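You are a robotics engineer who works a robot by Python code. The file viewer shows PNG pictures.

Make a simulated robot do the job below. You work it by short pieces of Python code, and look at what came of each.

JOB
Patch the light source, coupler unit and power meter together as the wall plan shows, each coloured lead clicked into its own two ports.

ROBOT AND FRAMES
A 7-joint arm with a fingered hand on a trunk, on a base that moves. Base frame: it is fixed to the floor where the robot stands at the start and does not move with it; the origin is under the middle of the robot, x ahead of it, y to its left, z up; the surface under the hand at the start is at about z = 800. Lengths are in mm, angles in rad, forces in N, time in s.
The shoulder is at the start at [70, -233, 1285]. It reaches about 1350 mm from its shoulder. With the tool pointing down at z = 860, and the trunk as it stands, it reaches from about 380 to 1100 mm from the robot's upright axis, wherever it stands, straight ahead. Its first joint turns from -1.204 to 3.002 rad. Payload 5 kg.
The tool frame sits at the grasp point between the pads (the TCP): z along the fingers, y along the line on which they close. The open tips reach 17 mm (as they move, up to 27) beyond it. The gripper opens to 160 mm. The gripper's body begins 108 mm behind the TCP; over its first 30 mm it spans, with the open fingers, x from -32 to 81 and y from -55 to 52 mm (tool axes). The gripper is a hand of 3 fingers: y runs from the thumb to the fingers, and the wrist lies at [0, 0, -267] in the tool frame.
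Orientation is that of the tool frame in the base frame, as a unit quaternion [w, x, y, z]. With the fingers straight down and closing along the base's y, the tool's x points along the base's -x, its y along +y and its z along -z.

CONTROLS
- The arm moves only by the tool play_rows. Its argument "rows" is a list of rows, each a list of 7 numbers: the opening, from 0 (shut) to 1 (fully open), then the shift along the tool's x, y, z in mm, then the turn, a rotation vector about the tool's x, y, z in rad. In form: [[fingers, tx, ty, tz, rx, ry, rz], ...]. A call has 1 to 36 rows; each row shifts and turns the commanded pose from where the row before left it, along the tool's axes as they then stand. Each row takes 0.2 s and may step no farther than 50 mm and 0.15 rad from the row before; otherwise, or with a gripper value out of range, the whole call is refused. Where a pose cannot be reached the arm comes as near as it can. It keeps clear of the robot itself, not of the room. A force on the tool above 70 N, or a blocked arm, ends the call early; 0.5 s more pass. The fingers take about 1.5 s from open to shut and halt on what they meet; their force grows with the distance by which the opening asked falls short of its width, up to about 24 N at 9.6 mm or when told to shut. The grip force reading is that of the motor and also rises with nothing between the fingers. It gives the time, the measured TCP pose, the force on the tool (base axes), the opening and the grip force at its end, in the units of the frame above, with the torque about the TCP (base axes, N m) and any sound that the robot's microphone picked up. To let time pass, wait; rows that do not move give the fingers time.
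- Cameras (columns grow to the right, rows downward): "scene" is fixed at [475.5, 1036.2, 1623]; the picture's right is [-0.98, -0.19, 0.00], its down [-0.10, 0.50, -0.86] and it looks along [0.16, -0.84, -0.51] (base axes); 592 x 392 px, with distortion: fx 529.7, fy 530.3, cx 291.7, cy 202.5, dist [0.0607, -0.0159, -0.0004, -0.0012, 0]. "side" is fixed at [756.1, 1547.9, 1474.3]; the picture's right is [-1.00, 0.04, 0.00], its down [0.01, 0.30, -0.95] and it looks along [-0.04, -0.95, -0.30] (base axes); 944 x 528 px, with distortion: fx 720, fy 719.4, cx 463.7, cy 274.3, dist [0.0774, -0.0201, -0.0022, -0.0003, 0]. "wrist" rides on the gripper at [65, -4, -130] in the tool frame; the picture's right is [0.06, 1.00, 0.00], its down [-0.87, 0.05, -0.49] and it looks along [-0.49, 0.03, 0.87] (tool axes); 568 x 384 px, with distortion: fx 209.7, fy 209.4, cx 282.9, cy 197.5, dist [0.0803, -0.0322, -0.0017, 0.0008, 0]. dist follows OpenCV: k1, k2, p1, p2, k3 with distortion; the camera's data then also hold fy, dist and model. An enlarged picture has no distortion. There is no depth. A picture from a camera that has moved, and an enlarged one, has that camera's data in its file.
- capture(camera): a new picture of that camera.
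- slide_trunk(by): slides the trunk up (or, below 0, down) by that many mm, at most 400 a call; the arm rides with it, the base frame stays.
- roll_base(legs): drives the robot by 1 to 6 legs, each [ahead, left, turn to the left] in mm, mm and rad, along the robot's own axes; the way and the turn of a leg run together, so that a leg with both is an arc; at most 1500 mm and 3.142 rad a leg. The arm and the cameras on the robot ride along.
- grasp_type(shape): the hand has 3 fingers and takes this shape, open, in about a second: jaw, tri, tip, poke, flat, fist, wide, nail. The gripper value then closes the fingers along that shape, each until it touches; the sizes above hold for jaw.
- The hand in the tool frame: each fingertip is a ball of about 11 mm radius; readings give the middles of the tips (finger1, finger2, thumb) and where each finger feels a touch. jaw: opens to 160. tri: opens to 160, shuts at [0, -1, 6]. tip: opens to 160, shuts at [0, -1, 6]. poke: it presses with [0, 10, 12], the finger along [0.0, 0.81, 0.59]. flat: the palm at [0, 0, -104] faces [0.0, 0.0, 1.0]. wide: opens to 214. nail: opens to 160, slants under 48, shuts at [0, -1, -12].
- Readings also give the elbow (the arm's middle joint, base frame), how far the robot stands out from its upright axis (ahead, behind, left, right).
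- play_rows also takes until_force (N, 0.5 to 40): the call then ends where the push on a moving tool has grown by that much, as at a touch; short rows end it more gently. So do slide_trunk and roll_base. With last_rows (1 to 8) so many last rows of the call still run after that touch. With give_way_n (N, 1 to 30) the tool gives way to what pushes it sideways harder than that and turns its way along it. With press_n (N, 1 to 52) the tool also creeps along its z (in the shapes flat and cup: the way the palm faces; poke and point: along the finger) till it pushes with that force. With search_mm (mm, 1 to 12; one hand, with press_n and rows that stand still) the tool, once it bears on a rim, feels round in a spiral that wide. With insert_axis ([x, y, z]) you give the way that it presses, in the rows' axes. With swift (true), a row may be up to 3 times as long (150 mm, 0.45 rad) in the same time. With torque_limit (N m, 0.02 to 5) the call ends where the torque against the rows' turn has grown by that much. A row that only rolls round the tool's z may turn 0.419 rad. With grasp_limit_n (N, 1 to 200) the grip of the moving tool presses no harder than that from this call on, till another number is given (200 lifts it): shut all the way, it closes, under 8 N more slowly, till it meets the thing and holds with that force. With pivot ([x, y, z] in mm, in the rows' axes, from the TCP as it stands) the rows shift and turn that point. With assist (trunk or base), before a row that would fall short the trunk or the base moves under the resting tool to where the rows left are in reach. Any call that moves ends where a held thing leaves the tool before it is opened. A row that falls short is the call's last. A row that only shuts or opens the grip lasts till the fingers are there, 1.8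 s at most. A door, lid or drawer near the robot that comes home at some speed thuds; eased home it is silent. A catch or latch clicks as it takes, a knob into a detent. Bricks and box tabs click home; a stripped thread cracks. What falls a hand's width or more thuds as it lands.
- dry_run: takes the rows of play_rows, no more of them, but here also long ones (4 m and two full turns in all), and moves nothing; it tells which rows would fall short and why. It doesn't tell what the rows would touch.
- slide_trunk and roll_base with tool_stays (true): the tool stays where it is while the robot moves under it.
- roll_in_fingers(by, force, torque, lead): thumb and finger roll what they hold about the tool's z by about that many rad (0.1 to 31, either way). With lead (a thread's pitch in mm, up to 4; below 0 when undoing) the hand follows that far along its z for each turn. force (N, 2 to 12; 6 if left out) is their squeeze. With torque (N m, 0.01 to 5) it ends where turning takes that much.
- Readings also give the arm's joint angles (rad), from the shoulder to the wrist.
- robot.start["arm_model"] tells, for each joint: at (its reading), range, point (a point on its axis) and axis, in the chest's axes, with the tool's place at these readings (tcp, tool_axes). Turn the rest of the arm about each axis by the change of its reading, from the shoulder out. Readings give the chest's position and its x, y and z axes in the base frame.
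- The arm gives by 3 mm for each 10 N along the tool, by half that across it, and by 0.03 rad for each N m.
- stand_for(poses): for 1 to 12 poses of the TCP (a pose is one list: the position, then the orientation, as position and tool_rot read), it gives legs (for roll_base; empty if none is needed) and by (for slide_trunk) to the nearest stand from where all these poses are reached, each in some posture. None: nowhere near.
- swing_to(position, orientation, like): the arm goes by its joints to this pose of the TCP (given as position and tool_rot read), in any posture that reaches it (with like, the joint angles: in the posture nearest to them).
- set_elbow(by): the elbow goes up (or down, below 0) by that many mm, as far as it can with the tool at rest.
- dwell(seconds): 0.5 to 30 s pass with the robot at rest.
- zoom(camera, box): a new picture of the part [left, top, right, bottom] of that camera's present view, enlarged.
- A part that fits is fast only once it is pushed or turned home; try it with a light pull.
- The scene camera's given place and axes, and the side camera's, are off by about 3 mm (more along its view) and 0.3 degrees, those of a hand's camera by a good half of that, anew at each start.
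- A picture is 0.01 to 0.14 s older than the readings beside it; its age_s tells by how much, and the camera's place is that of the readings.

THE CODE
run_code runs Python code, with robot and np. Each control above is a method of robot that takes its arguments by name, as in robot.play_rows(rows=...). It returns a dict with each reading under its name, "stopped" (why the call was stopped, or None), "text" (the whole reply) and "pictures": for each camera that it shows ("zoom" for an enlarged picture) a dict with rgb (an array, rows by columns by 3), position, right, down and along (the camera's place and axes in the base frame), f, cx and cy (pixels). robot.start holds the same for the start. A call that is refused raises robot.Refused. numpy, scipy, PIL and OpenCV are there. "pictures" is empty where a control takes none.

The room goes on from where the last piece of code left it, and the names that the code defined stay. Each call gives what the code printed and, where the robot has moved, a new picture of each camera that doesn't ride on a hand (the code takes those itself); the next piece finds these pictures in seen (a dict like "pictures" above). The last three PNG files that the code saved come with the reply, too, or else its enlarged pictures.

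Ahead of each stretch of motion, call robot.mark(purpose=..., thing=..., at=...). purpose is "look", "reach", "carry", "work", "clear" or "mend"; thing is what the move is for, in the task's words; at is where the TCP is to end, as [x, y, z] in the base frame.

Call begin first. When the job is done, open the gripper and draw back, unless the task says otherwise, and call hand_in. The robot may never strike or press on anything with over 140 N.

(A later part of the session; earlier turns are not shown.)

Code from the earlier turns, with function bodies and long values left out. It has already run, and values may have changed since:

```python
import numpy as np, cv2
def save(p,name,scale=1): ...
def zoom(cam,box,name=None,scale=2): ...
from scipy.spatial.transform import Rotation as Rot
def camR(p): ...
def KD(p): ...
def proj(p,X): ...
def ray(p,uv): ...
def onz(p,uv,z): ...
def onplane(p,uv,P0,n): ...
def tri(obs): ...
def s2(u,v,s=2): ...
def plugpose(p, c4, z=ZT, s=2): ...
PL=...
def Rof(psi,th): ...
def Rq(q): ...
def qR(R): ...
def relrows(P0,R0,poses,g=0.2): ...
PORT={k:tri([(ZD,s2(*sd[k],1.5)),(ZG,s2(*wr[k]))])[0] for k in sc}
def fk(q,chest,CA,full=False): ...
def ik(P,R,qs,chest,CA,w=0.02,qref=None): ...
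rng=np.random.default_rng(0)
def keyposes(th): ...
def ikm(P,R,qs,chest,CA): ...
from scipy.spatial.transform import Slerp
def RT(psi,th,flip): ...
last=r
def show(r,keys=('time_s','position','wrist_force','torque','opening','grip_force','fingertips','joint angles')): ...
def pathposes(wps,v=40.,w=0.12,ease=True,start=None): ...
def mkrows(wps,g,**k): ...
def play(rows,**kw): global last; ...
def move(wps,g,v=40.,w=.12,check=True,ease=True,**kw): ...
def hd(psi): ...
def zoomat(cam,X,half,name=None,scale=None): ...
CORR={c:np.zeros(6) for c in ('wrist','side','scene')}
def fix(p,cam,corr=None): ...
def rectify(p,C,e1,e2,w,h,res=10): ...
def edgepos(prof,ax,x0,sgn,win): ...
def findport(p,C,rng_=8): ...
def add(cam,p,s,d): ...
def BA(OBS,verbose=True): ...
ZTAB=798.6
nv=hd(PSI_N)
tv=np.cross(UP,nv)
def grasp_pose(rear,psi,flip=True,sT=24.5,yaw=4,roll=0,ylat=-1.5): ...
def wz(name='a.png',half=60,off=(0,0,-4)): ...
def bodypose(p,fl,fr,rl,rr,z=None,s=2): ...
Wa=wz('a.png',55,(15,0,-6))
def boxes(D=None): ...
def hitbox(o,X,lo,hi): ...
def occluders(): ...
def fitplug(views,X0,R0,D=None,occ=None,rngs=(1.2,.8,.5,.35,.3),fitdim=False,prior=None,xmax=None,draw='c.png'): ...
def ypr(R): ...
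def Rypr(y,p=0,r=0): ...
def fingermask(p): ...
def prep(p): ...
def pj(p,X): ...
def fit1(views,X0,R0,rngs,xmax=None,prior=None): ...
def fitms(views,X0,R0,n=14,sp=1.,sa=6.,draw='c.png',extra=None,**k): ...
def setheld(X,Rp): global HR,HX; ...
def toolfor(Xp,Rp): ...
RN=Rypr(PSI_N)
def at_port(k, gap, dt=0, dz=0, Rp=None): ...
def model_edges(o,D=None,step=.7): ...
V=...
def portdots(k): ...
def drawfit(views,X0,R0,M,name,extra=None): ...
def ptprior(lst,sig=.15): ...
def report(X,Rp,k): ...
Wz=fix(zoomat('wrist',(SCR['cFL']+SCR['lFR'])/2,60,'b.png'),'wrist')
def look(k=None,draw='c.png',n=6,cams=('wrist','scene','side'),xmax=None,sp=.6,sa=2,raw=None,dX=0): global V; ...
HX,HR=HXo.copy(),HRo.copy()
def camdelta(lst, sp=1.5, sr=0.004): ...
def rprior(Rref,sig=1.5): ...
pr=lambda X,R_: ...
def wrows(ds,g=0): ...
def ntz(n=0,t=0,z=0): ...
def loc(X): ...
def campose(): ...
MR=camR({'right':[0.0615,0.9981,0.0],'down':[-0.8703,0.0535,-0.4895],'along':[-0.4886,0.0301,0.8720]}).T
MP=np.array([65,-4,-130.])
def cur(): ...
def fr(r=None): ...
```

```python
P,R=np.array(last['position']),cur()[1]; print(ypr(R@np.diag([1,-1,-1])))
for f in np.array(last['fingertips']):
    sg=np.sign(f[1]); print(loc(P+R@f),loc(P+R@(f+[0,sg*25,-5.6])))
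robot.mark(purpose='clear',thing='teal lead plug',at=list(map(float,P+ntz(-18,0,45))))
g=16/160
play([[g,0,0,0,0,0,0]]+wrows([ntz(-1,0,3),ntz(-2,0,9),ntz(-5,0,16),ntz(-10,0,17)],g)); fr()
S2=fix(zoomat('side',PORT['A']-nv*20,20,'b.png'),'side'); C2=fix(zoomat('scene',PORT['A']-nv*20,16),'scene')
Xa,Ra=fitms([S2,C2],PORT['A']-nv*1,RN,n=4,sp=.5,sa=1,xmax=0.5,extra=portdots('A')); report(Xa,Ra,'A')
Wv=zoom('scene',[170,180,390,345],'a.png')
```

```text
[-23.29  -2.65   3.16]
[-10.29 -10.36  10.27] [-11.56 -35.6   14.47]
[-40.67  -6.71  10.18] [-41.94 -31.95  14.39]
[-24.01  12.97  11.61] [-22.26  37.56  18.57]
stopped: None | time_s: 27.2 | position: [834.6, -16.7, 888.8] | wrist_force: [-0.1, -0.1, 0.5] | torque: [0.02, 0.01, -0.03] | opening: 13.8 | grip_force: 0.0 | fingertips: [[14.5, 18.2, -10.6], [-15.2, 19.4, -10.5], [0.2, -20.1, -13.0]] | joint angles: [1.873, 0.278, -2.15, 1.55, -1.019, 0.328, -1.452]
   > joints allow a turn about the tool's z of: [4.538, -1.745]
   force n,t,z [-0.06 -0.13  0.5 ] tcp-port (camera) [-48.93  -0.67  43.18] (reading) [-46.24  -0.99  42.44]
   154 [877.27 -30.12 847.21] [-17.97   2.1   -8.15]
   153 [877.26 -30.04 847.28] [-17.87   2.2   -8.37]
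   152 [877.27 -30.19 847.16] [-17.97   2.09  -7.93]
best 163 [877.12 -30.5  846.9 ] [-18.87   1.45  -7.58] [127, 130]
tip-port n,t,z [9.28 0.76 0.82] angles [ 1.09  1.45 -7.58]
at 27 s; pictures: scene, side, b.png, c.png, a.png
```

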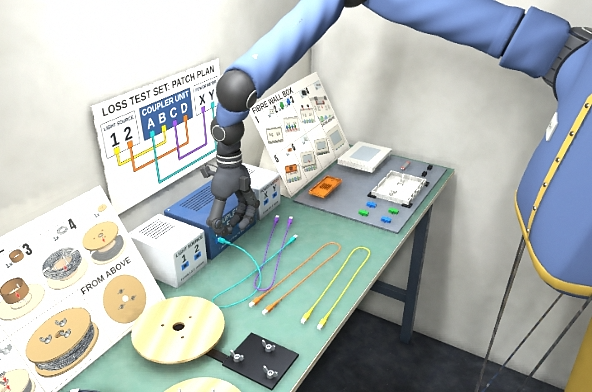

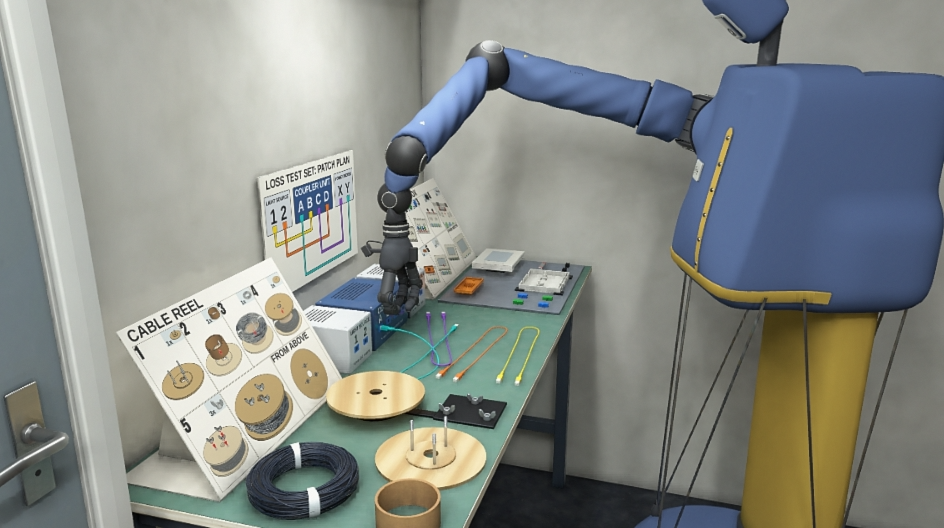

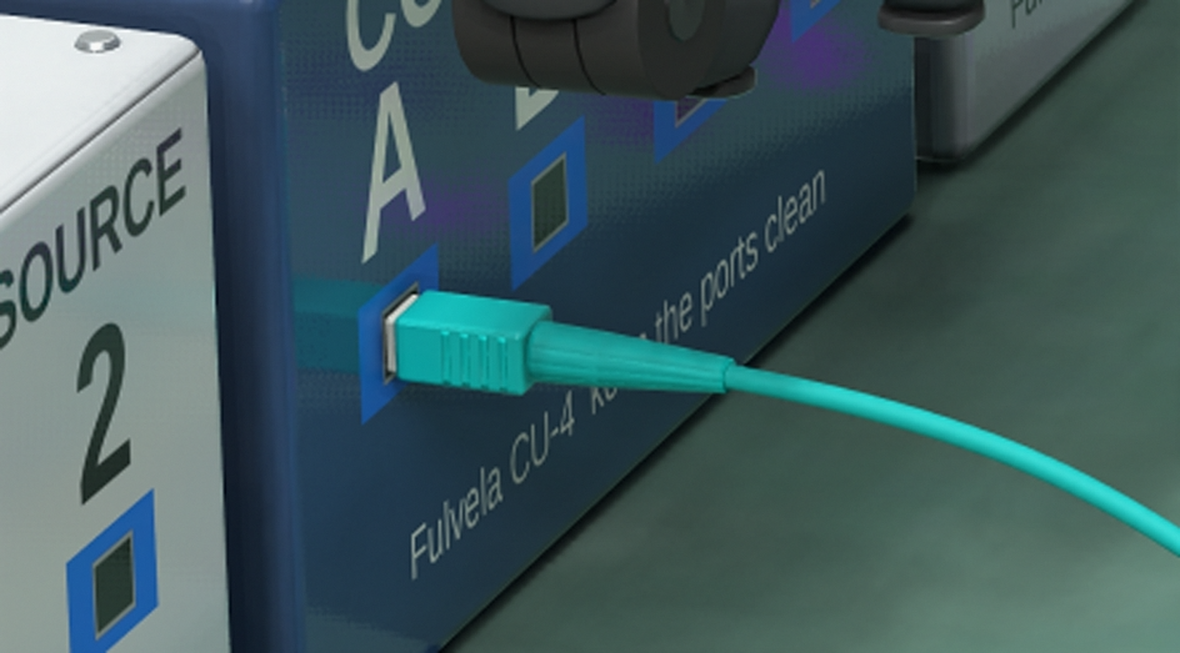

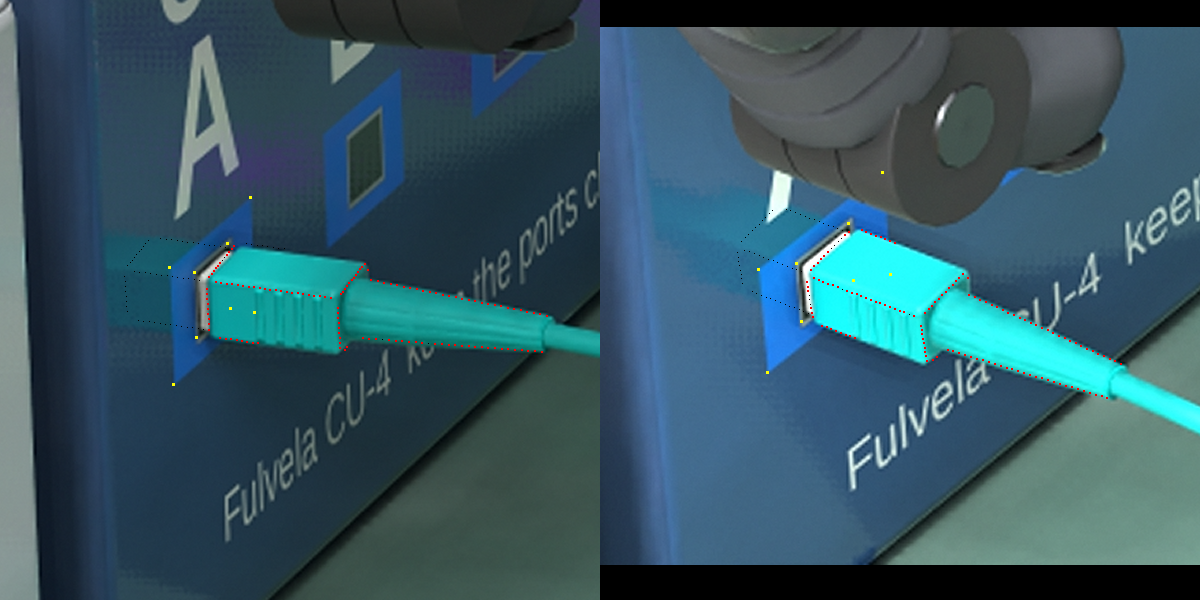

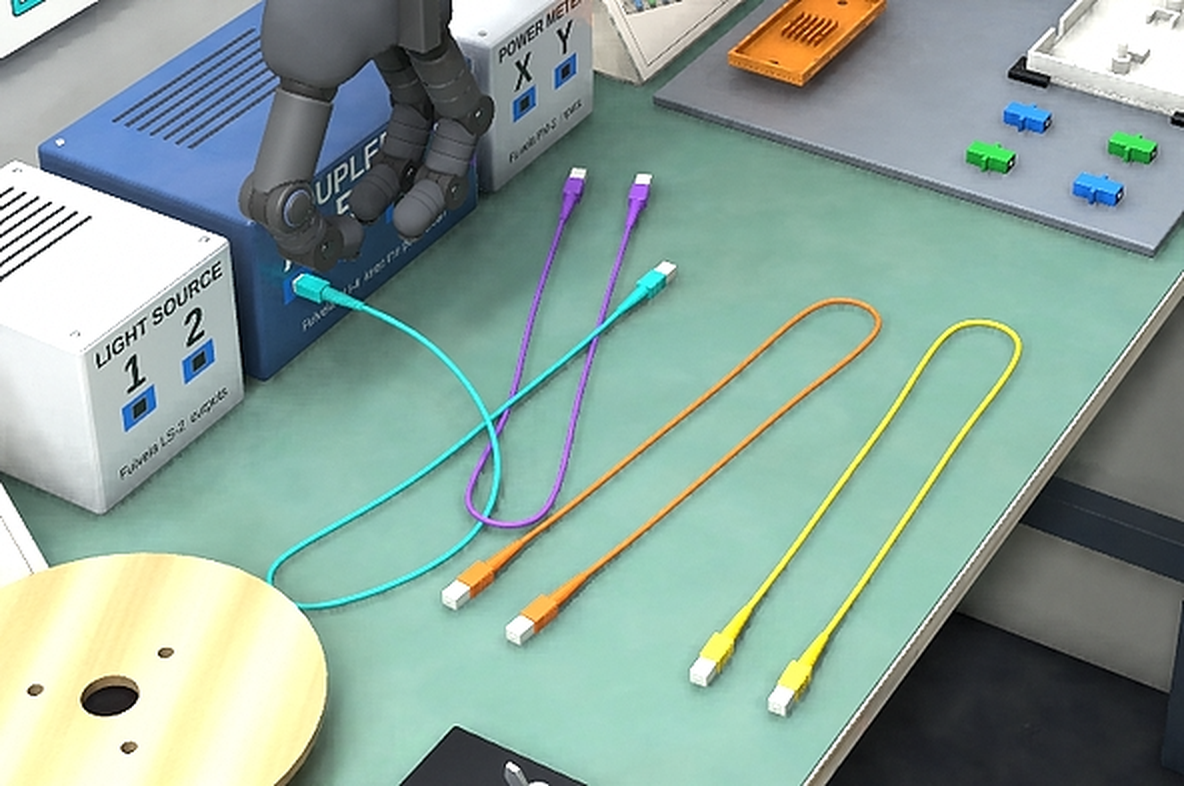

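```python
def handspheres(op=14):
    S=[];h=op/2+11.5
    for x,sg,r in ((15,1,11.5),(-15,1,11.5),(0,-1,13.5)):
        pts=np.array([[x,sg*h,-12],[x,sg*(h+25),-17.6],[x,sg*(61+.42*op),-53.5],[x,sg*30,-104]]); rs=[10.8,11,r+.5,r+1]
        for i in range(3):
            for u in np.linspace(0,1,5): S.append([*(pts[i]+(pts[i+1]-pts[i])*u),rs[i]+(rs[i+1]-rs[i])*u])
    S+= [[0,0,-130,45],[70,-4,-135,20],[-42,0,-135,18]]
    return np.array(S)
def clearance(poses,op=14):
    S=handspheres(op); out=[]
    for P,R in poses:
        X=P+S[:,:3]@R.T-PORT['A']; n=X@nv; t=X@tv; z=X[:,2]-57.5
        dt=np.maximum(np.maximum(t-166,-305-t),0)
        d=np.sqrt(np.maximum(-n,0)**2+np.maximum(z,0)**2+dt**2)-S[:,3]; out.append(d.min())
    return np.round(out,0)
def fitlying(X0,R0,cams=('scene','side'),n=5,draw='c.png',sp=.8,sa=2):
    global V
    V=[fix(zoomat(c,X0-R0[:,0]*12,{'wrist':66,'scene':22,'side':30}[c]),c) for c in cams]
    return fitms(V,X0,R0,n=n,sp=sp,sa=sa,draw=draw)
def plugX(k): tip,rear,psi,_=PL[k]; X=rear+hd(psi)*16.9; X[2]=ZTAB+4.2; return X,Rypr(psi)
def gpose(X,Rp,flip,sT=25.5,roll=1.,yaw=4):
    psi=ypr(Rp)[0]; return grasp_pose(X-hd(psi)*16.7,psi,flip,sT=sT,roll=roll,yaw=yaw)
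XV2,RV2=fitlying(*plugX('V2')); print(plugX('V2')[0])
Pg,Rg=gpose(XV2,RV2,True)
P,R=cur(); Rm=Slerp([0,1],Rot.from_matrix([R,Rg]))(.75).as_matrix()
wps=[(np.array([738,-150,880.]),Rm),(Pg+[-3,1,42],Rg),(Pg+[0,0,13],Rg)]
print(clearance(pathposes(wps,v=32)),clearance([(Pg,Rg)]))
```

```text
247 [ 728.22 -226.76  802.82] [-88.76  -0.24  -0.97]
   245 [ 728.22 -226.79  802.81] [-88.76  -0.29  -1.02]
   242 [ 728.22 -226.76  802.82] [-88.77  -0.29  -1.01]
best 246 [ 728.22 -226.74  802.83] [-88.76  -0.32  -1.01] [191, 162]
[ 728.14 -226.89  802.8 ]
[28. 37. 43. 44. 44. 43. 41. 39. 35. 30. 19. 12. 10.  8.] [8.]
at 27 s; pictures: c.png
```

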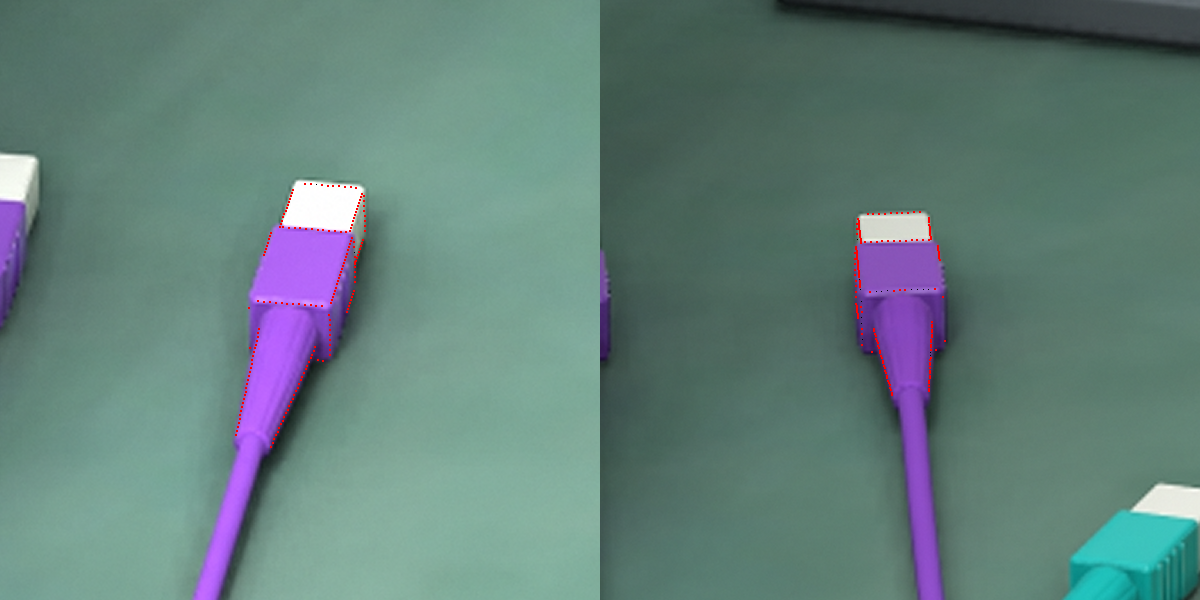

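```python
def toolof(pf):
    c=CORR['wrist']; Rn=Rot.from_rotvec(c[3:]).as_matrix().T@camR(pf); o=pf['position']-Rn.T@c[:3]; R=Rn.T@MR.T; return o-R@MP,R
for pf,X in ((Wa,[664.3,-120.2,839.62]),(Wz,[856.82,-24.23,845.77])):
    P,R=toolof(pf); print('first grip, in hand',R.T@(X-P))
robot.mark(purpose='reach',thing='violet lead plug',at=list(map(float,Pg)))
move(wps,14/160,v=32)
def hover(X,Rp,draw='c.png'):
    Xw,Rw=fitlying(X,Rp,cams=('wrist',),draw=draw,n=6)
    return Xw,Rw
Xw,Rw=hover(XV2,RV2); print(Xw-XV2)
save(V[0],'a.png',2)
```

```text
first grip, in hand [26.34 -4.48 -4.02]
first grip, in hand [26.5  -3.49 -4.19]
stopped: None | time_s: 30.6 | position: [725.8, -200.4, 812.3] | wrist_force: [-0.1, 0.1, 0.4] | torque: [-0.01, 0.01, -0.03] | opening: 13.7 | grip_force: 0.1 | fingertips: [[14.5, 18.2, -10.6], [-14.8, 18.0, -11.0], [-0.1, -19.3, -13.0]] | joint angles: [1.773, 0.623, -2.122, 1.873, -1.112, 0.012, -0.311]
   > joints allow a turn about the tool's z of: [3.316, -2.793]
   err [-2.11  0.22  2.02] [-0.19  0.09  0.12] rows 14
   149 [ 728.17 -225.51  804.82] [-88.82  -1.18   0.97]
   148 [ 728.17 -225.52  804.83] [-88.83  -1.16   0.92]
   143 [ 728.19 -225.45  804.59] [-88.81  -1.2    0.59]
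best 139 [ 728.17 -225.48  804.68] [-88.84  -1.23   0.09] [170]
[-0.05  1.26  1.85]
at 31 s; pictures: scene, side, c.png, a.png
```

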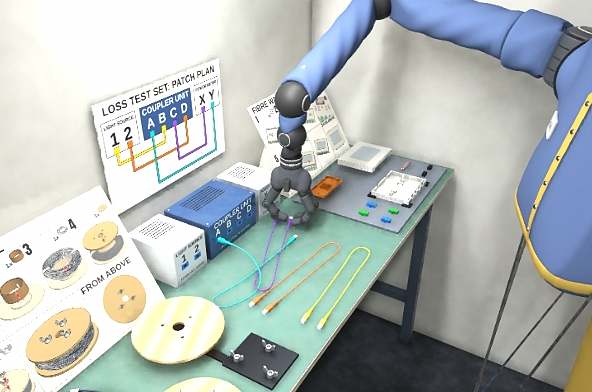

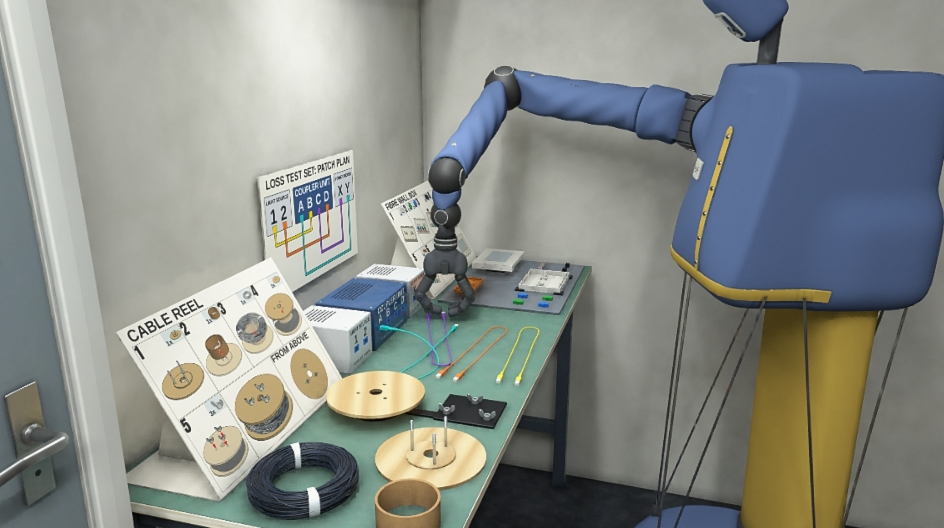

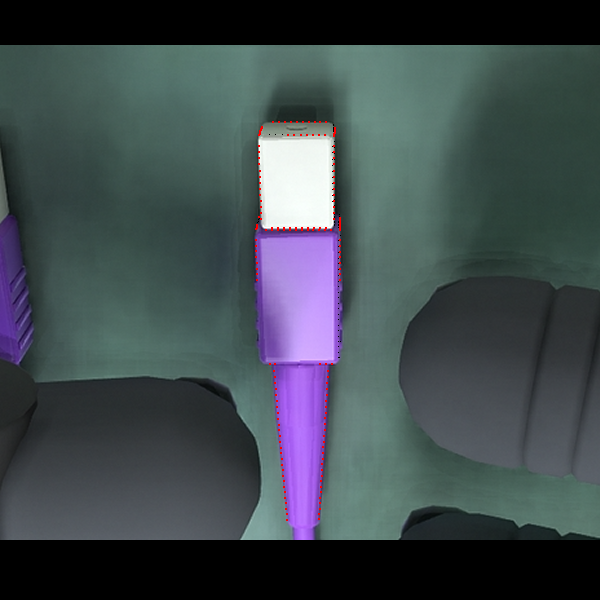

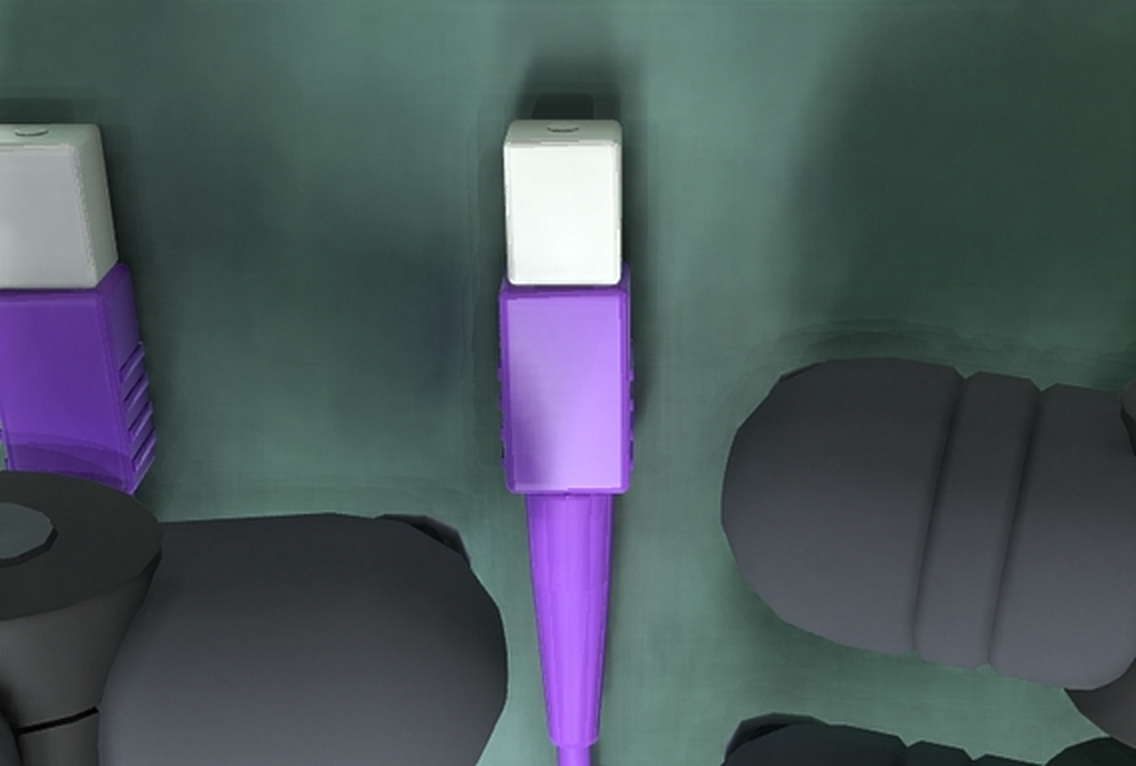

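```python
def grasp(Xw,Rw,flip,sT=27.5,roll=1.,g=14/160,ylat=-1.5,yaw=4):
    psi=ypr(Rw)[0]; Pg,Rg=grasp_pose(Xw-hd(psi)*16.7,psi,flip,sT=sT,roll=roll,ylat=ylat,yaw=yaw); Pg[2]=Xw[2]-4.2
    move([(Pg+[0,0,3.5],Rg)],g,v=6,ease=False)
    play([[g,0,0,0,0,0,0]]*3,press_n=3)
    if not last.get('touch') or last['wrist_force'][2]<1.2: play([[g,0,0,0,0,0,0]]*2,press_n=3)
    P,R=cur(); print('   plug in tool before shutting',R.T@(Xw-P))
    play([[0,0,0,0,0,0,0]]*2,press_n=3,grasp_limit_n=5)
grasp(Xw,Rw,True)
Wa=wz('a.png',66,(12,0,-4))
```

```text
stopped: None | time_s: 31.3 | position: [729.2, -198.3, 802.6] | wrist_force: [0.0, 0.5, -1.3] | torque: [-0.03, 0.02, 0.01] | opening: 13.7 | grip_force: 0.1 | fingertips: [[14.5, 18.2, -10.6], [-14.8, 18.0, -11.0], [-0.1, -19.3, -13.0]] | joint angles: [1.758, 0.614, -2.122, 1.857, -1.107, 0.007, -0.309]
   > joints allow a turn about the tool's z of: [3.316, -2.793]
   err [ 0.35 -0.23 -1.15] [-0.17  0.24 -0.28] rows 2
stopped: None | time_s: 32.2 | position: [728.0, -197.9, 799.7] | wrist_force: [0.1, -0.4, 1.2] | torque: [-0.03, -0.04, -0.03] | opening: 13.7 | grip_force: 0.2 | fingertips: [[14.5, 18.2, -10.6], [-14.8, 18.0, -11.0], [-0.1, -19.3, -13.0]] | joint angles: [1.754, 0.613, -2.122, 1.855, -1.103, 0.002, -0.309]
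   > mean force: [-0.23, -0.23, 0.38]
   > touch: [-, -, [0.4, -39.0, -7.1]]
   > joints allow a turn about the tool's z of: [3.316, -2.793]
   plug in tool before shutting [27.9  -1.13 -4.49]
stopped: None | time_s: 33.7 | position: [728.4, -198.7, 799.4] | wrist_force: [-0.9, -0.3, 2.2] | torque: [-0.04, -0.04, -0.04] | opening: 1.2 | grip_force: 4.8 | fingertips: [[15.0, 9.0, -12.1], [-14.7, 9.3, -12.3], [-0.1, -13.8, -14.3]] | joint angles: [1.754, 0.614, -2.124, 1.855, -1.103, 0.0, -0.311]
   > mean force: [-0.14, 0.58, 1.84]
   > touch: [[14.3, 0.6, -8.8], [-14.6, 1.3, -3.8], [5.3, -4.5, -5.4]]
   > joints allow a turn about the tool's z of: [3.316, -2.793]
at 34 s; pictures: scene, side, a.png
```

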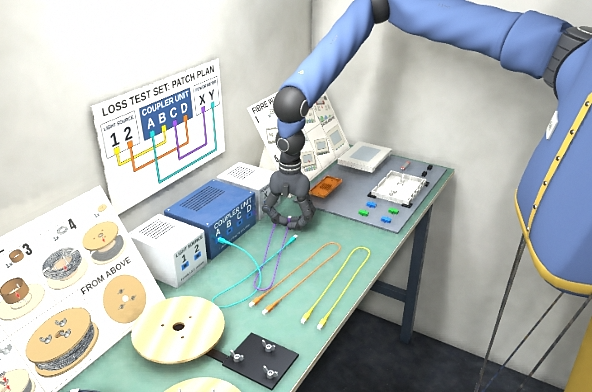

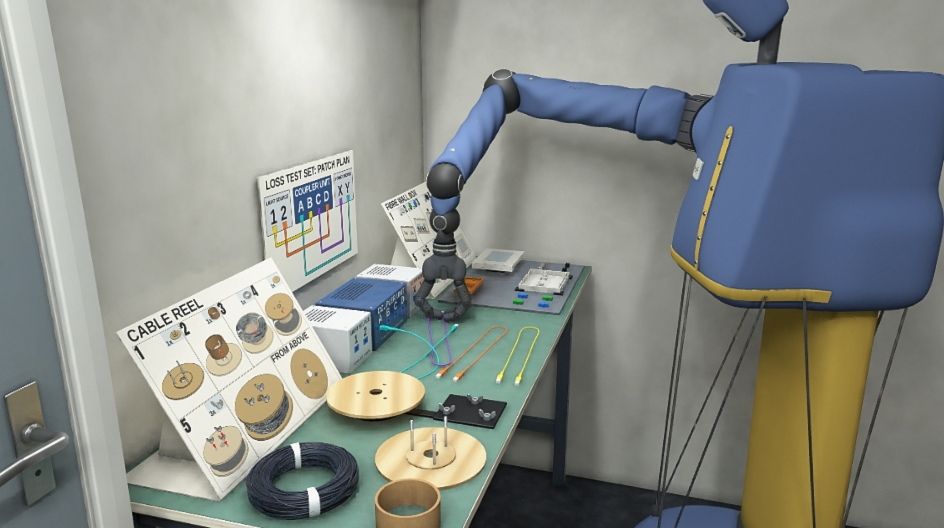

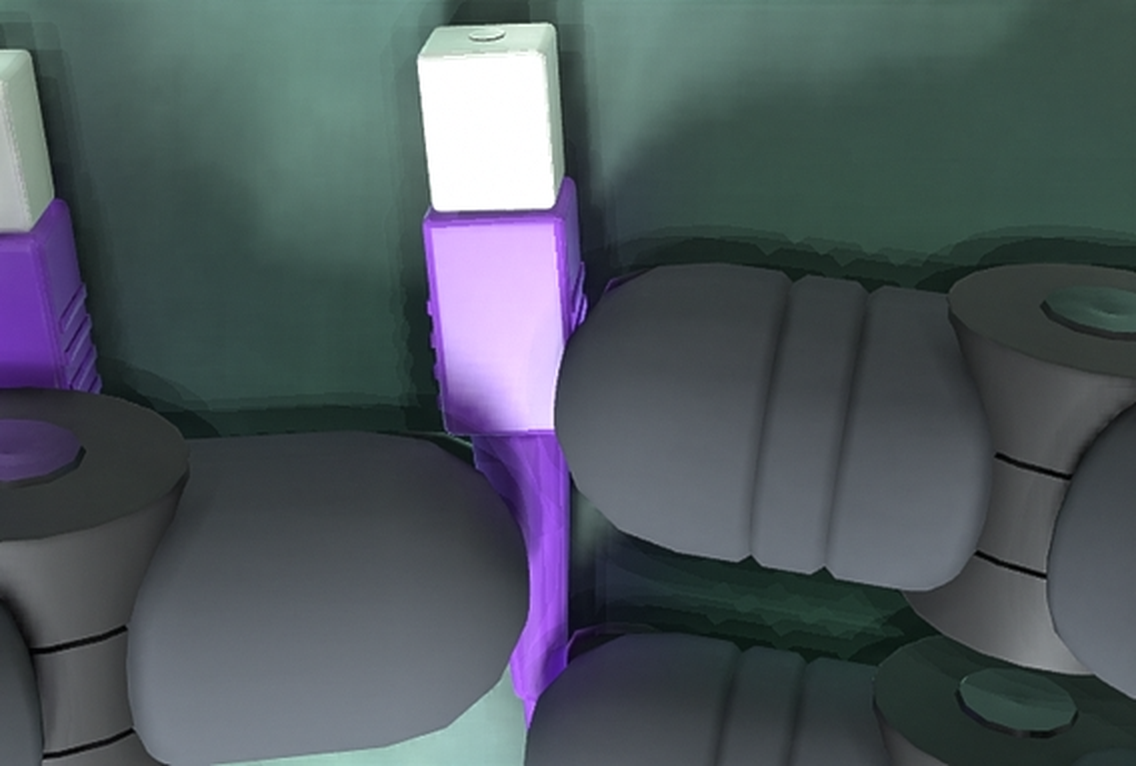

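```python
def inhand(draw=None,n=6):
    global V
    P,R=cur(); X0=P+R@HX; R0=R@HR
    V=[fix(zoomat('wrist',X0-R0[:,0]*9,66),'wrist')]
    X,Rp=fitms(V,X0,R0,n=n,sp=.7,sa=3,draw=draw); setheld(X,Rp)
    print('in hand',HX,ypr(np.diag([1,-1,-1] if HX[0]>0 else [-1,1,-1])@HR)); return X,Rp
def setnominal(flip,sT=27.7):
    global HX,HR
    s=1 if flip else -1
    HX=np.array([s*sT,-4.,-4.3]); HR=np.diag([s,-s,-1.])@Rypr(s*6,2,-s*5)
setnominal(True); inhand()
KP='C'
def carry(k,mids,gap=31,v=26,thing='plug',lift=26,go=True):
    P,R=cur(); Pe,Re=at_port(k,gap); sl=Slerp([0,1],Rot.from_matrix([R,Re]))
    wps=[(P+[0,0,lift],R)]+[(np.array(p,float),sl(u).as_matrix()) for p,u in mids]+[(Pe,Re)]
    poses=[(P+[0,0,z],R) for z in (4,11)]+pathposes(wps,v=v,start=(P+[0,0,11],R))
    print('clearance',clearance(poses,1))
    rows=relrows(P,R,poses,g=0.)
    d=robot.dry_run(rows=rows)
    if 'every row is in reach' not in d['text']: print(d['text']); raise RuntimeError('reach')
    if go:
        robot.mark(purpose='carry',thing=thing,at=list(map(float,Pe)))
        play(rows,grasp_limit_n=14); fr()
Pe,_=at_port('C',31); print(Pe)
carry('C',[((742,-160,848),.35),(Pe+ntz(-16,-2,6),.9)],thing='violet lead plug')
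X,Rp=inhand('a.png'); report(X,Rp,'C')
X,Rp=look('C',raw={'side':'b.png'})
```

```text
55 [ 730.12 -227.77  811.95] [-87.52  -6.69 -17.92]
   54 [ 728.85 -225.87  803.53] [-84.55   2.86   1.26]
   53 [ 728.85 -225.86  803.49] [-84.61   2.89   1.25]
best 56 [ 730.12 -227.82  812.18] [-87.57  -7.13 -19.79] [103]
in hand [ 29.4   -5.06 -12.01] [  5.41  -7.32 -20.74]
[792.67 -94.8  830.86]
clearance [14. 14. 14. 16. 20. 24. 29. 34. 41. 47. 53. 56. 51. 44. 36.]
stopped: None | time_s: 37.2 | position: [794.3, -95.6, 830.2] | wrist_force: [0.2, 0.4, 0.2] | torque: [-0.05, -0.01, 0.0] | opening: 0.2 | grip_force: 14.0 | fingertips: [[15.3, 9.3, -11.2], [-15.2, 8.9, -12.0], [0.2, -12.7, -12.9]] | joint angles: [1.78, 0.628, -2.147, 1.881, -0.724, -0.105, -1.477]
   > touch: [[12.9, 1.8, -4.3], [-13.2, 1.2, -3.0], [4.7, -4.5, -3.9]]
   > joints allow a turn about the tool's z of: [4.712, -1.571]
   force n,t,z [0.05 0.44 0.2 ] tcp-port (camera) [-58.06   2.84 -14.27] (reading) [-57.17   3.25 -16.15]
   93 [ 817.98 -103.57  836.86] [-17.09  -6.44  21.66]
   91 [ 818.   -103.48  836.65] [-17.06  -6.42  21.43]
   88 [ 817.98 -103.58  836.84] [-17.08  -6.6   21.29]
best 88 [ 817.97 -103.72  837.15] [-17.03  -6.76  21.59] [119]
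in hand [25.9  -5.15 -1.07] [  5.84 -14.69   0.38]
tip-port n,t,z [-21.38   4.25 -10.48] angles [ 2.93 -6.76 21.59]
   111 [ 818.11 -103.7   837.06] [-17.38  -5.51  21.32]
   111 [ 818.02 -103.56  836.84] [-16.83  -7.1   21.55]
   91 [ 818.06 -103.7   837.14] [-16.81  -6.99  21.94]
best 111 [ 818.11 -103.69  837.06] [-17.4   -5.57  21.64] [132, 13, 52]
in hand [25.99 -5.2  -0.95] [  5.93 -13.44   0.49]
tip-port n,t,z [-21.24   4.25 -10.34] angles [ 2.56 -5.57 21.64]
at 37 s; pictures: scene, side, a.png, b.png, c.png
```

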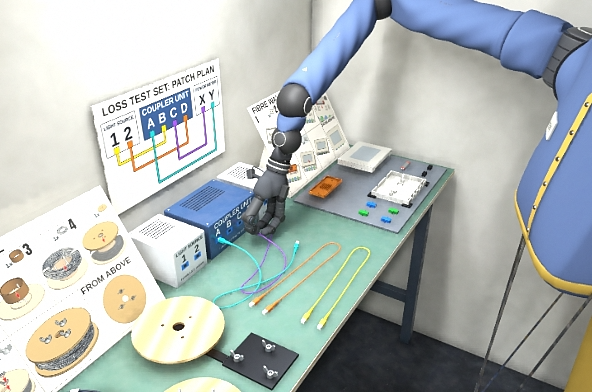

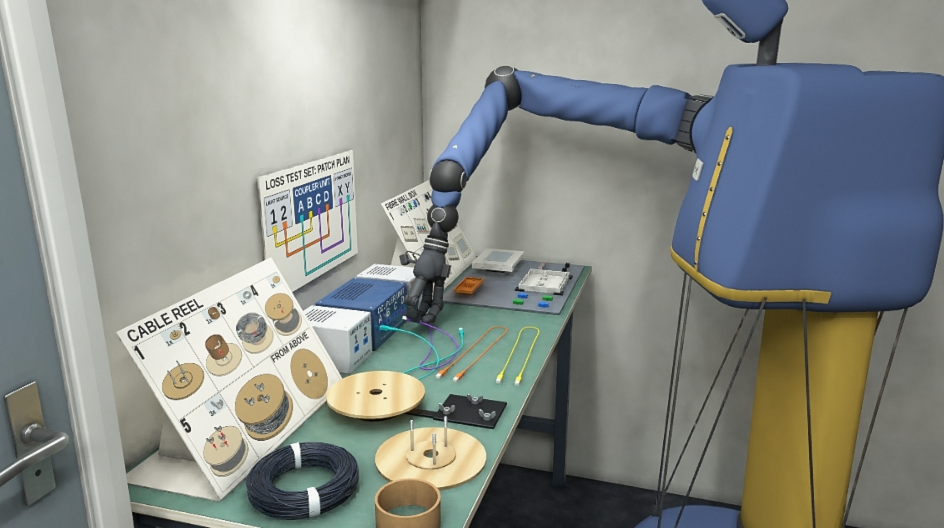

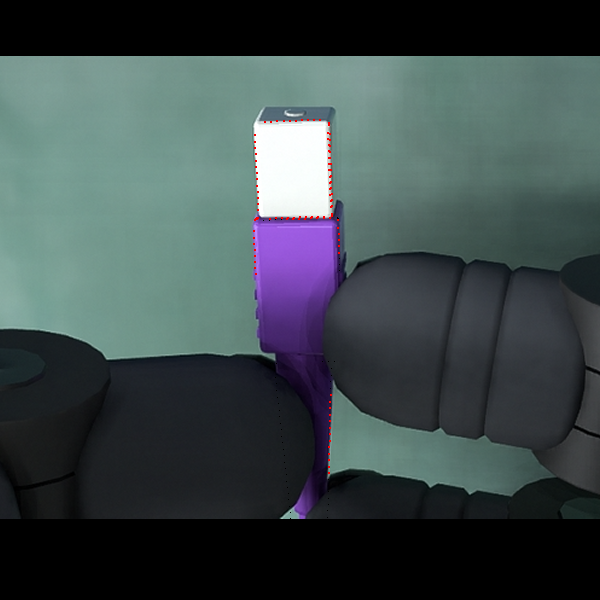

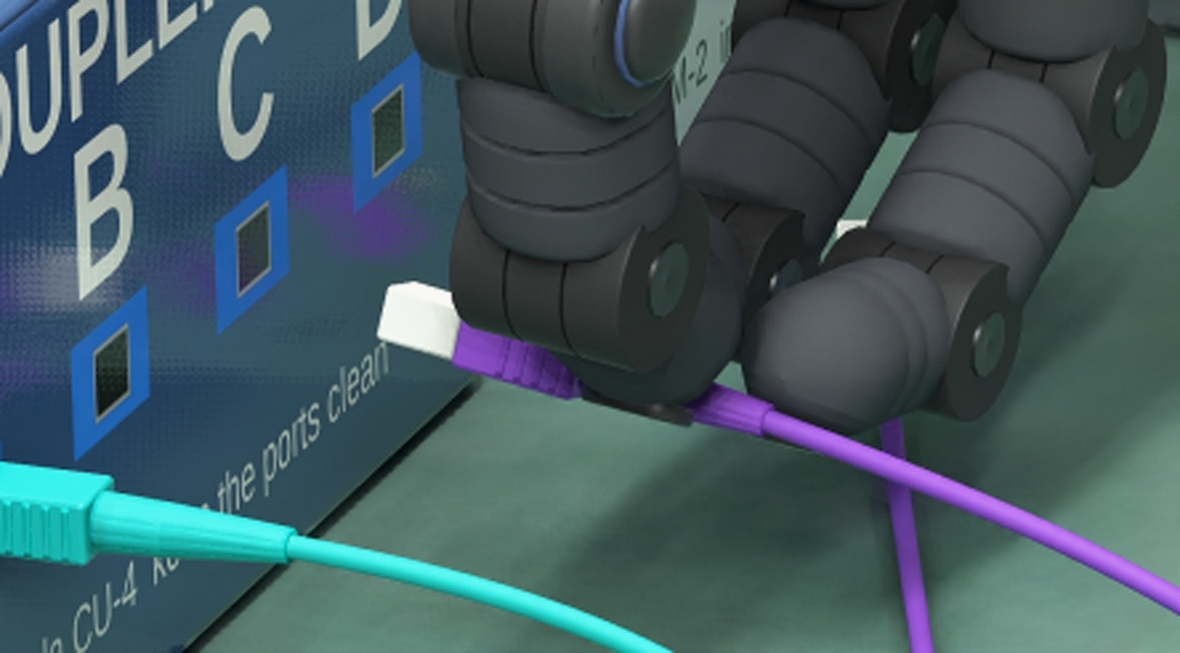

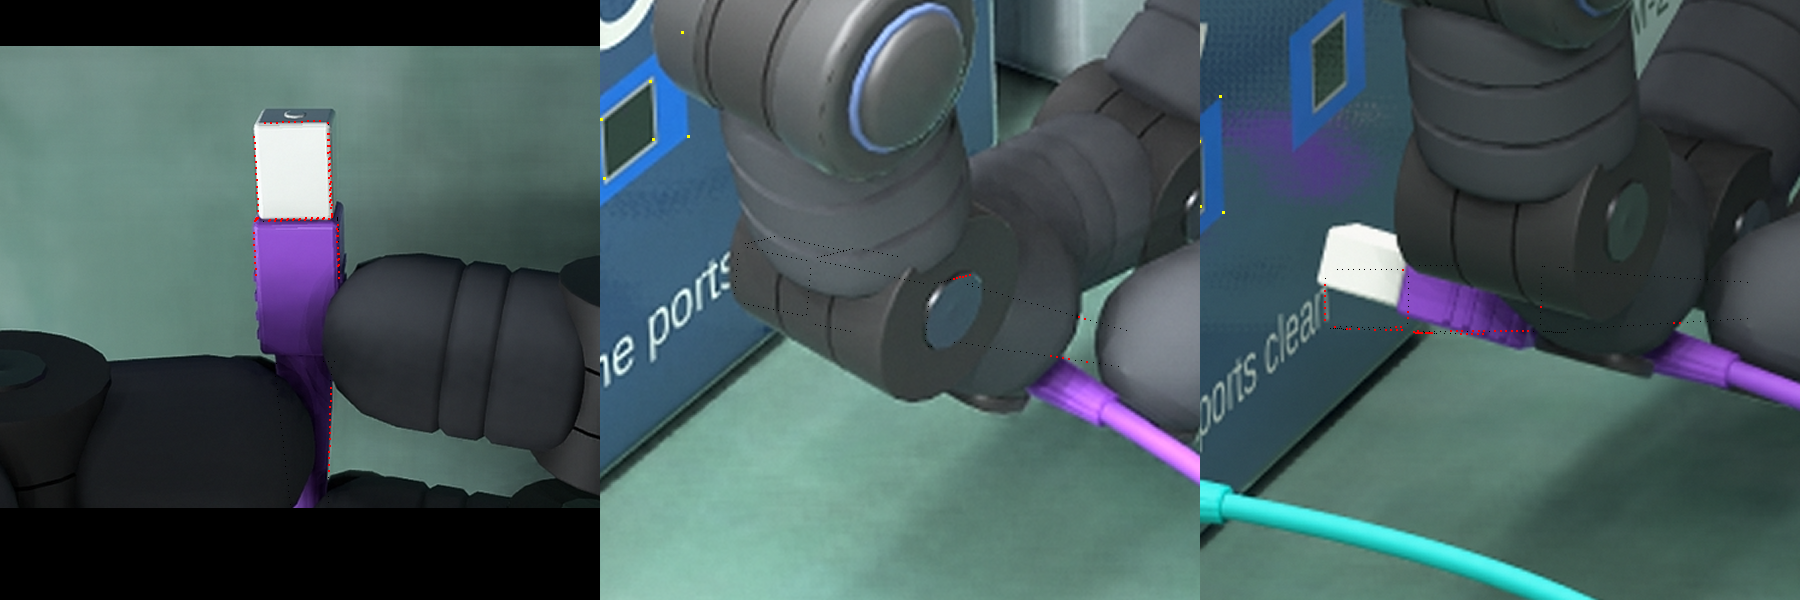

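```python
def nomprior(flip,sT=27.7,sp=1.2,sa=3.):
    s=1 if flip else -1; P,R=cur()
    Xn=P+R@np.array([s*sT,-4.,-4.3]); Rn=R@np.diag([s,-s,-1.])@Rypr(s*5.5,2,-s*3)
    pr=lambda X,R_: np.r_[(X-Xn)/sp,np.degrees(Rot.from_matrix(Rn.T@R_).as_rotvec())/sa]
    return Xn,Rn,pr
def fitms(views,X0,R0,n=14,sp=1.,sa=6.,draw='c.png',extra=None,prior=None,**k):
    res=[]
    for i in range(n):
        dX=rng.normal(0,sp,3)*(i>0); dR=Rot.from_rotvec(np.radians(rng.normal(0,sa,3))*(i>0)).as_matrix()
        s_,X,R,M=fit1(views,X0+dX,R0@dR,(1.5,1,.6,.4,.3) if i%2 else (.8,.5,.4,.3),prior=prior,**k)
        if prior is not None: s_-=.7*(prior(X,R)**2).sum()
        res.append((s_,X,R,M))
    res.sort(key=lambda r:-r[0]); b=res[0]
    for s_,X,R,M in res[:3]: print('   %.0f'%s_,X,ypr(R),[len(m[1]) for m in M])
    if draw: drawfit(views,b[1],b[2],b[3],draw,extra)
    return b[1],b[2]
def look(k,flip,cams=('wrist','scene','side'),draw='c.png',n=10,raw=None,sT=27.7,xmax=None):
    global V
    X0,R0,pr=nomprior(flip,sT)
    V=[fix(zoomat(c,X0+R0[:,0]*{'wrist':-8,'scene':-12,'side':-10}[c],{'wrist':66,'scene':26,'side':30}[c],(raw or {}).get(c)),c) for c in cams]
    X,Rp=fitms(V,X0,R0,n=n,sp=.7,sa=2,draw=draw,extra=portdots(k) if k else None,prior=pr,xmax=xmax); setheld(X,Rp)
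    print('in hand',HX,ypr(np.diag([1,-1,-1] if flip else [-1,1,-1])@HR))
    if k: report(X,Rp,k)
    return X,Rp
X,Rp=look('C',True,cams=('wrist',),draw='a.png')
X,Rp=look('C',True,cams=('scene','side'),draw=None)
X,Rp=look('C',True)
w=robot.capture(camera='wrist')['pictures']['wrist']; save(w,'b.png',2)
```

```text
105 [ 818.87 -105.44  839.28] [-23.12   7.27  15.54] [158]
   104 [ 818.88 -105.44  839.28] [-23.1    7.3   15.58] [157]
   95 [ 818.85 -105.39  839.19] [-23.06   7.16  15.38] [154]
in hand [27.67 -4.87 -3.33] [ 5.23  0.58 -5.78]
tip-port n,t,z [-19.97   1.79  -5.7 ] angles [-3.16  7.27 15.54]
   79 [ 818.74 -106.53  838.94] [-22.48   8.97  16.23] [25, 78]
   79 [ 818.75 -106.55  838.94] [-22.55   8.95  16.18] [25, 77]
   79 [ 818.75 -106.64  838.89] [-22.57   8.95  16.16] [25, 78]
in hand [28.03 -3.77 -3.36] [ 6.44  1.93 -5.02]
tip-port n,t,z [-19.76   0.84  -5.73] angles [-2.52  8.97 16.23]
   166 [ 818.82 -105.52  839.49] [-23.23   7.46  15.56] [158, 23, 73]
   163 [ 818.82 -105.52  839.48] [-23.24   7.49  15.63] [159, 24, 68]
   161 [ 818.84 -105.5   839.42] [-23.28   7.96  15.62] [157, 19, 78]
in hand [27.68 -4.85 -3.56] [ 5.2   0.8  -5.77]
tip-port n,t,z [-19.99   1.68  -5.46] angles [-3.27  7.46 15.56]
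at 37 s; pictures: a.png, c.png, b.png
```

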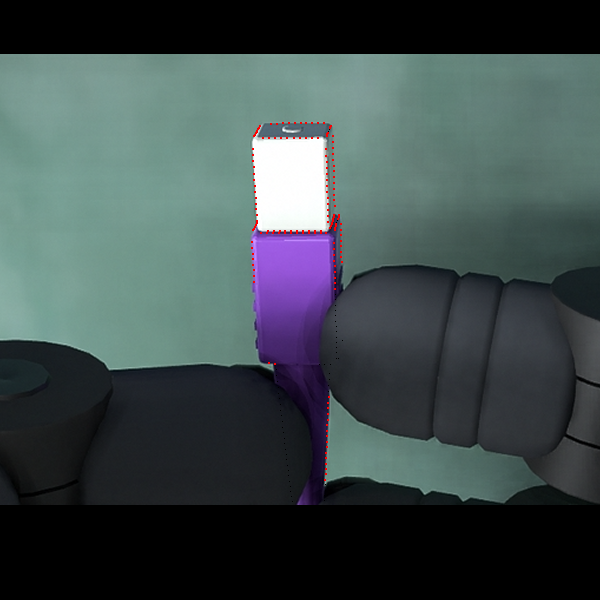

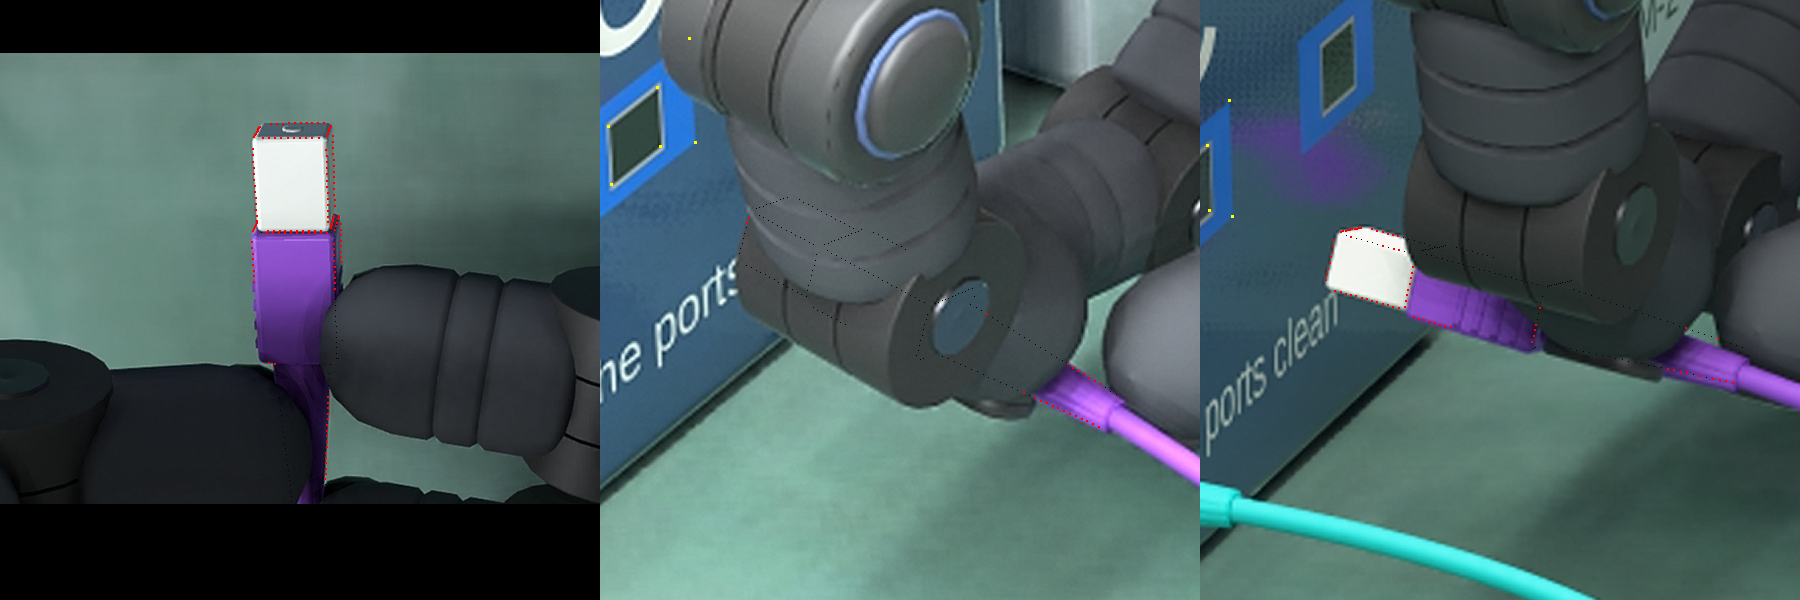

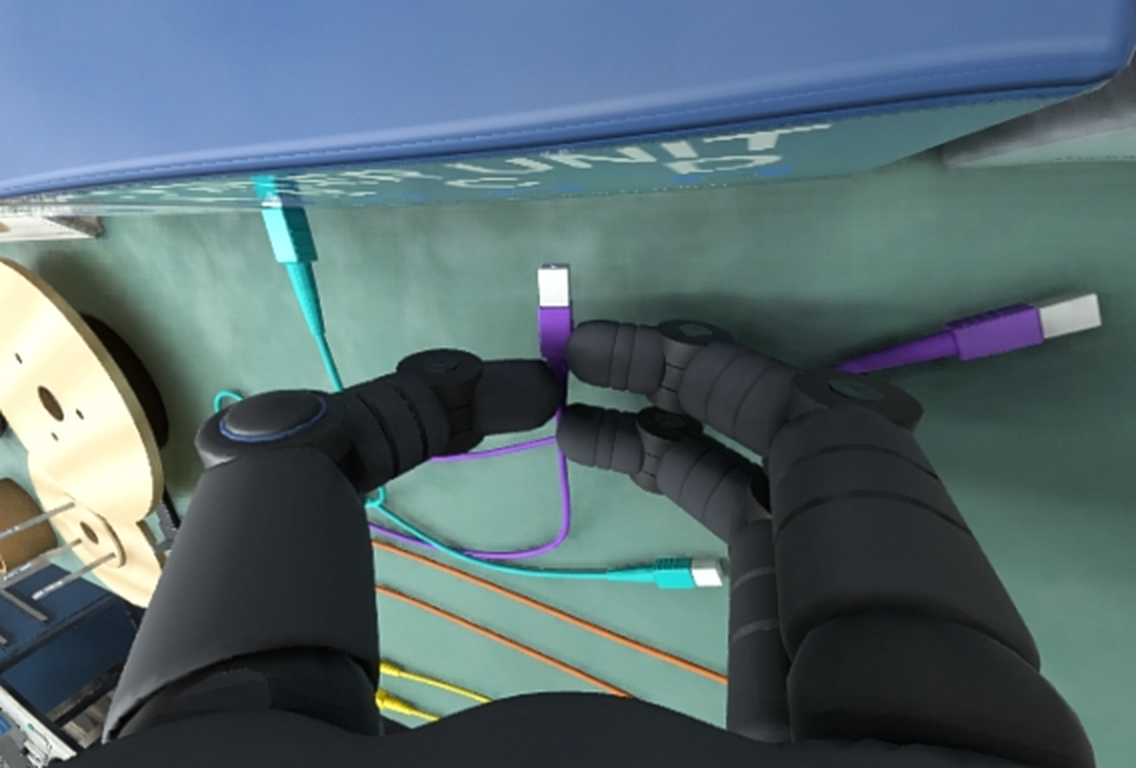

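```python
Pe,Re=at_port('C',13.4,dt=.9); Pq,_=at_port('C',19,dt=.9)
robot.mark(purpose='work',thing='violet lead plug into port C',at=list(map(float,at_port('C',1)[0])))
print(clearance(pathposes([(Pq,Re),(Pe,Re)],v=8,w=.09),1))
move([(Pq,Re),(Pe,Re)],0,v=6,w=.08); fr()
def look2(k,draw='c.png',raw=None,cams=('scene','side'),bias=None,xmax=None,sa=.7):
    global V
    P,R=cur(); X0=P+R@HX+(0 if bias is None else bias); R0=R@HR
    pr=lambda X,R_: np.r_[(X-X0)/1.,np.degrees(Rot.from_matrix(R0.T@R_).as_rotvec())/sa]
    V=[fix(zoomat(c,X0+R0[:,0]*{'wrist':-8,'scene':-12,'side':-10}[c],{'wrist':66,'scene':22,'side':26}[c],(raw or {}).get(c)),c) for c in cams]
    print('by the arm:',end=' '); report(X0,R0,k)
    X,Rp=fitms(V,X0,R0,n=6,sp=.5,sa=.5,draw=draw,extra=portdots(k),prior=pr,xmax=xmax); report(X,Rp,k); return X,Rp
X,Rp=look2('C',raw={'side':'b.png'},bias=-tv*.9)
w=robot.capture(camera='wrist')['pictures']['wrist']; save(w,'a.png',2)
```

```text
[35. 33. 31. 27. 23. 19. 17.]
stopped: None | time_s: 39.2 | position: [809.3, -102.9, 840.2] | wrist_force: [-0.7, -0.1, -1.1] | torque: [-0.03, -0.01, -0.03] | opening: 0.2 | grip_force: 13.8 | fingertips: [[15.3, 9.3, -11.2], [-15.2, 8.9, -12.0], [0.2, -12.7, -12.9]] | joint angles: [1.833, 0.443, -2.183, 1.677, -0.958, 0.194, -1.475]
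   > touch: [[12.9, 1.7, -5.1], [-13.1, 1.0, -2.6], [4.3, -5.0, -3.9]]
   > joints allow a turn about the tool's z of: [4.538, -1.571]
   err [ 0.29  0.8  -1.25] [-0.3   0.34  0.08] rows 7
   force n,t,z [-0.62 -0.33 -1.1 ] tcp-port (camera) [-41.45  -0.24  -4.63] (reading) [-40.58   1.5   -6.15]
by the arm: tip-port n,t,z [-2.54  0.93 -1.41] angles [ 0.08 -0.22 -0.4 ]
   37 [ 834.91 -111.7   845.  ] [-18.99  -0.95  -0.92] [32, 38]
   33 [ 835.06 -115.17  843.54] [-19.42   0.17  -0.59] [27, 36]
   28 [ 834.78 -111.44  844.79] [-16.68   2.42  -0.32] [38, 41]
tip-port n,t,z [-2.65  2.16 -1.53] angles [ 0.97 -0.95 -0.92]
at 39 s; pictures: scene, side, b.png, c.png, a.png
```

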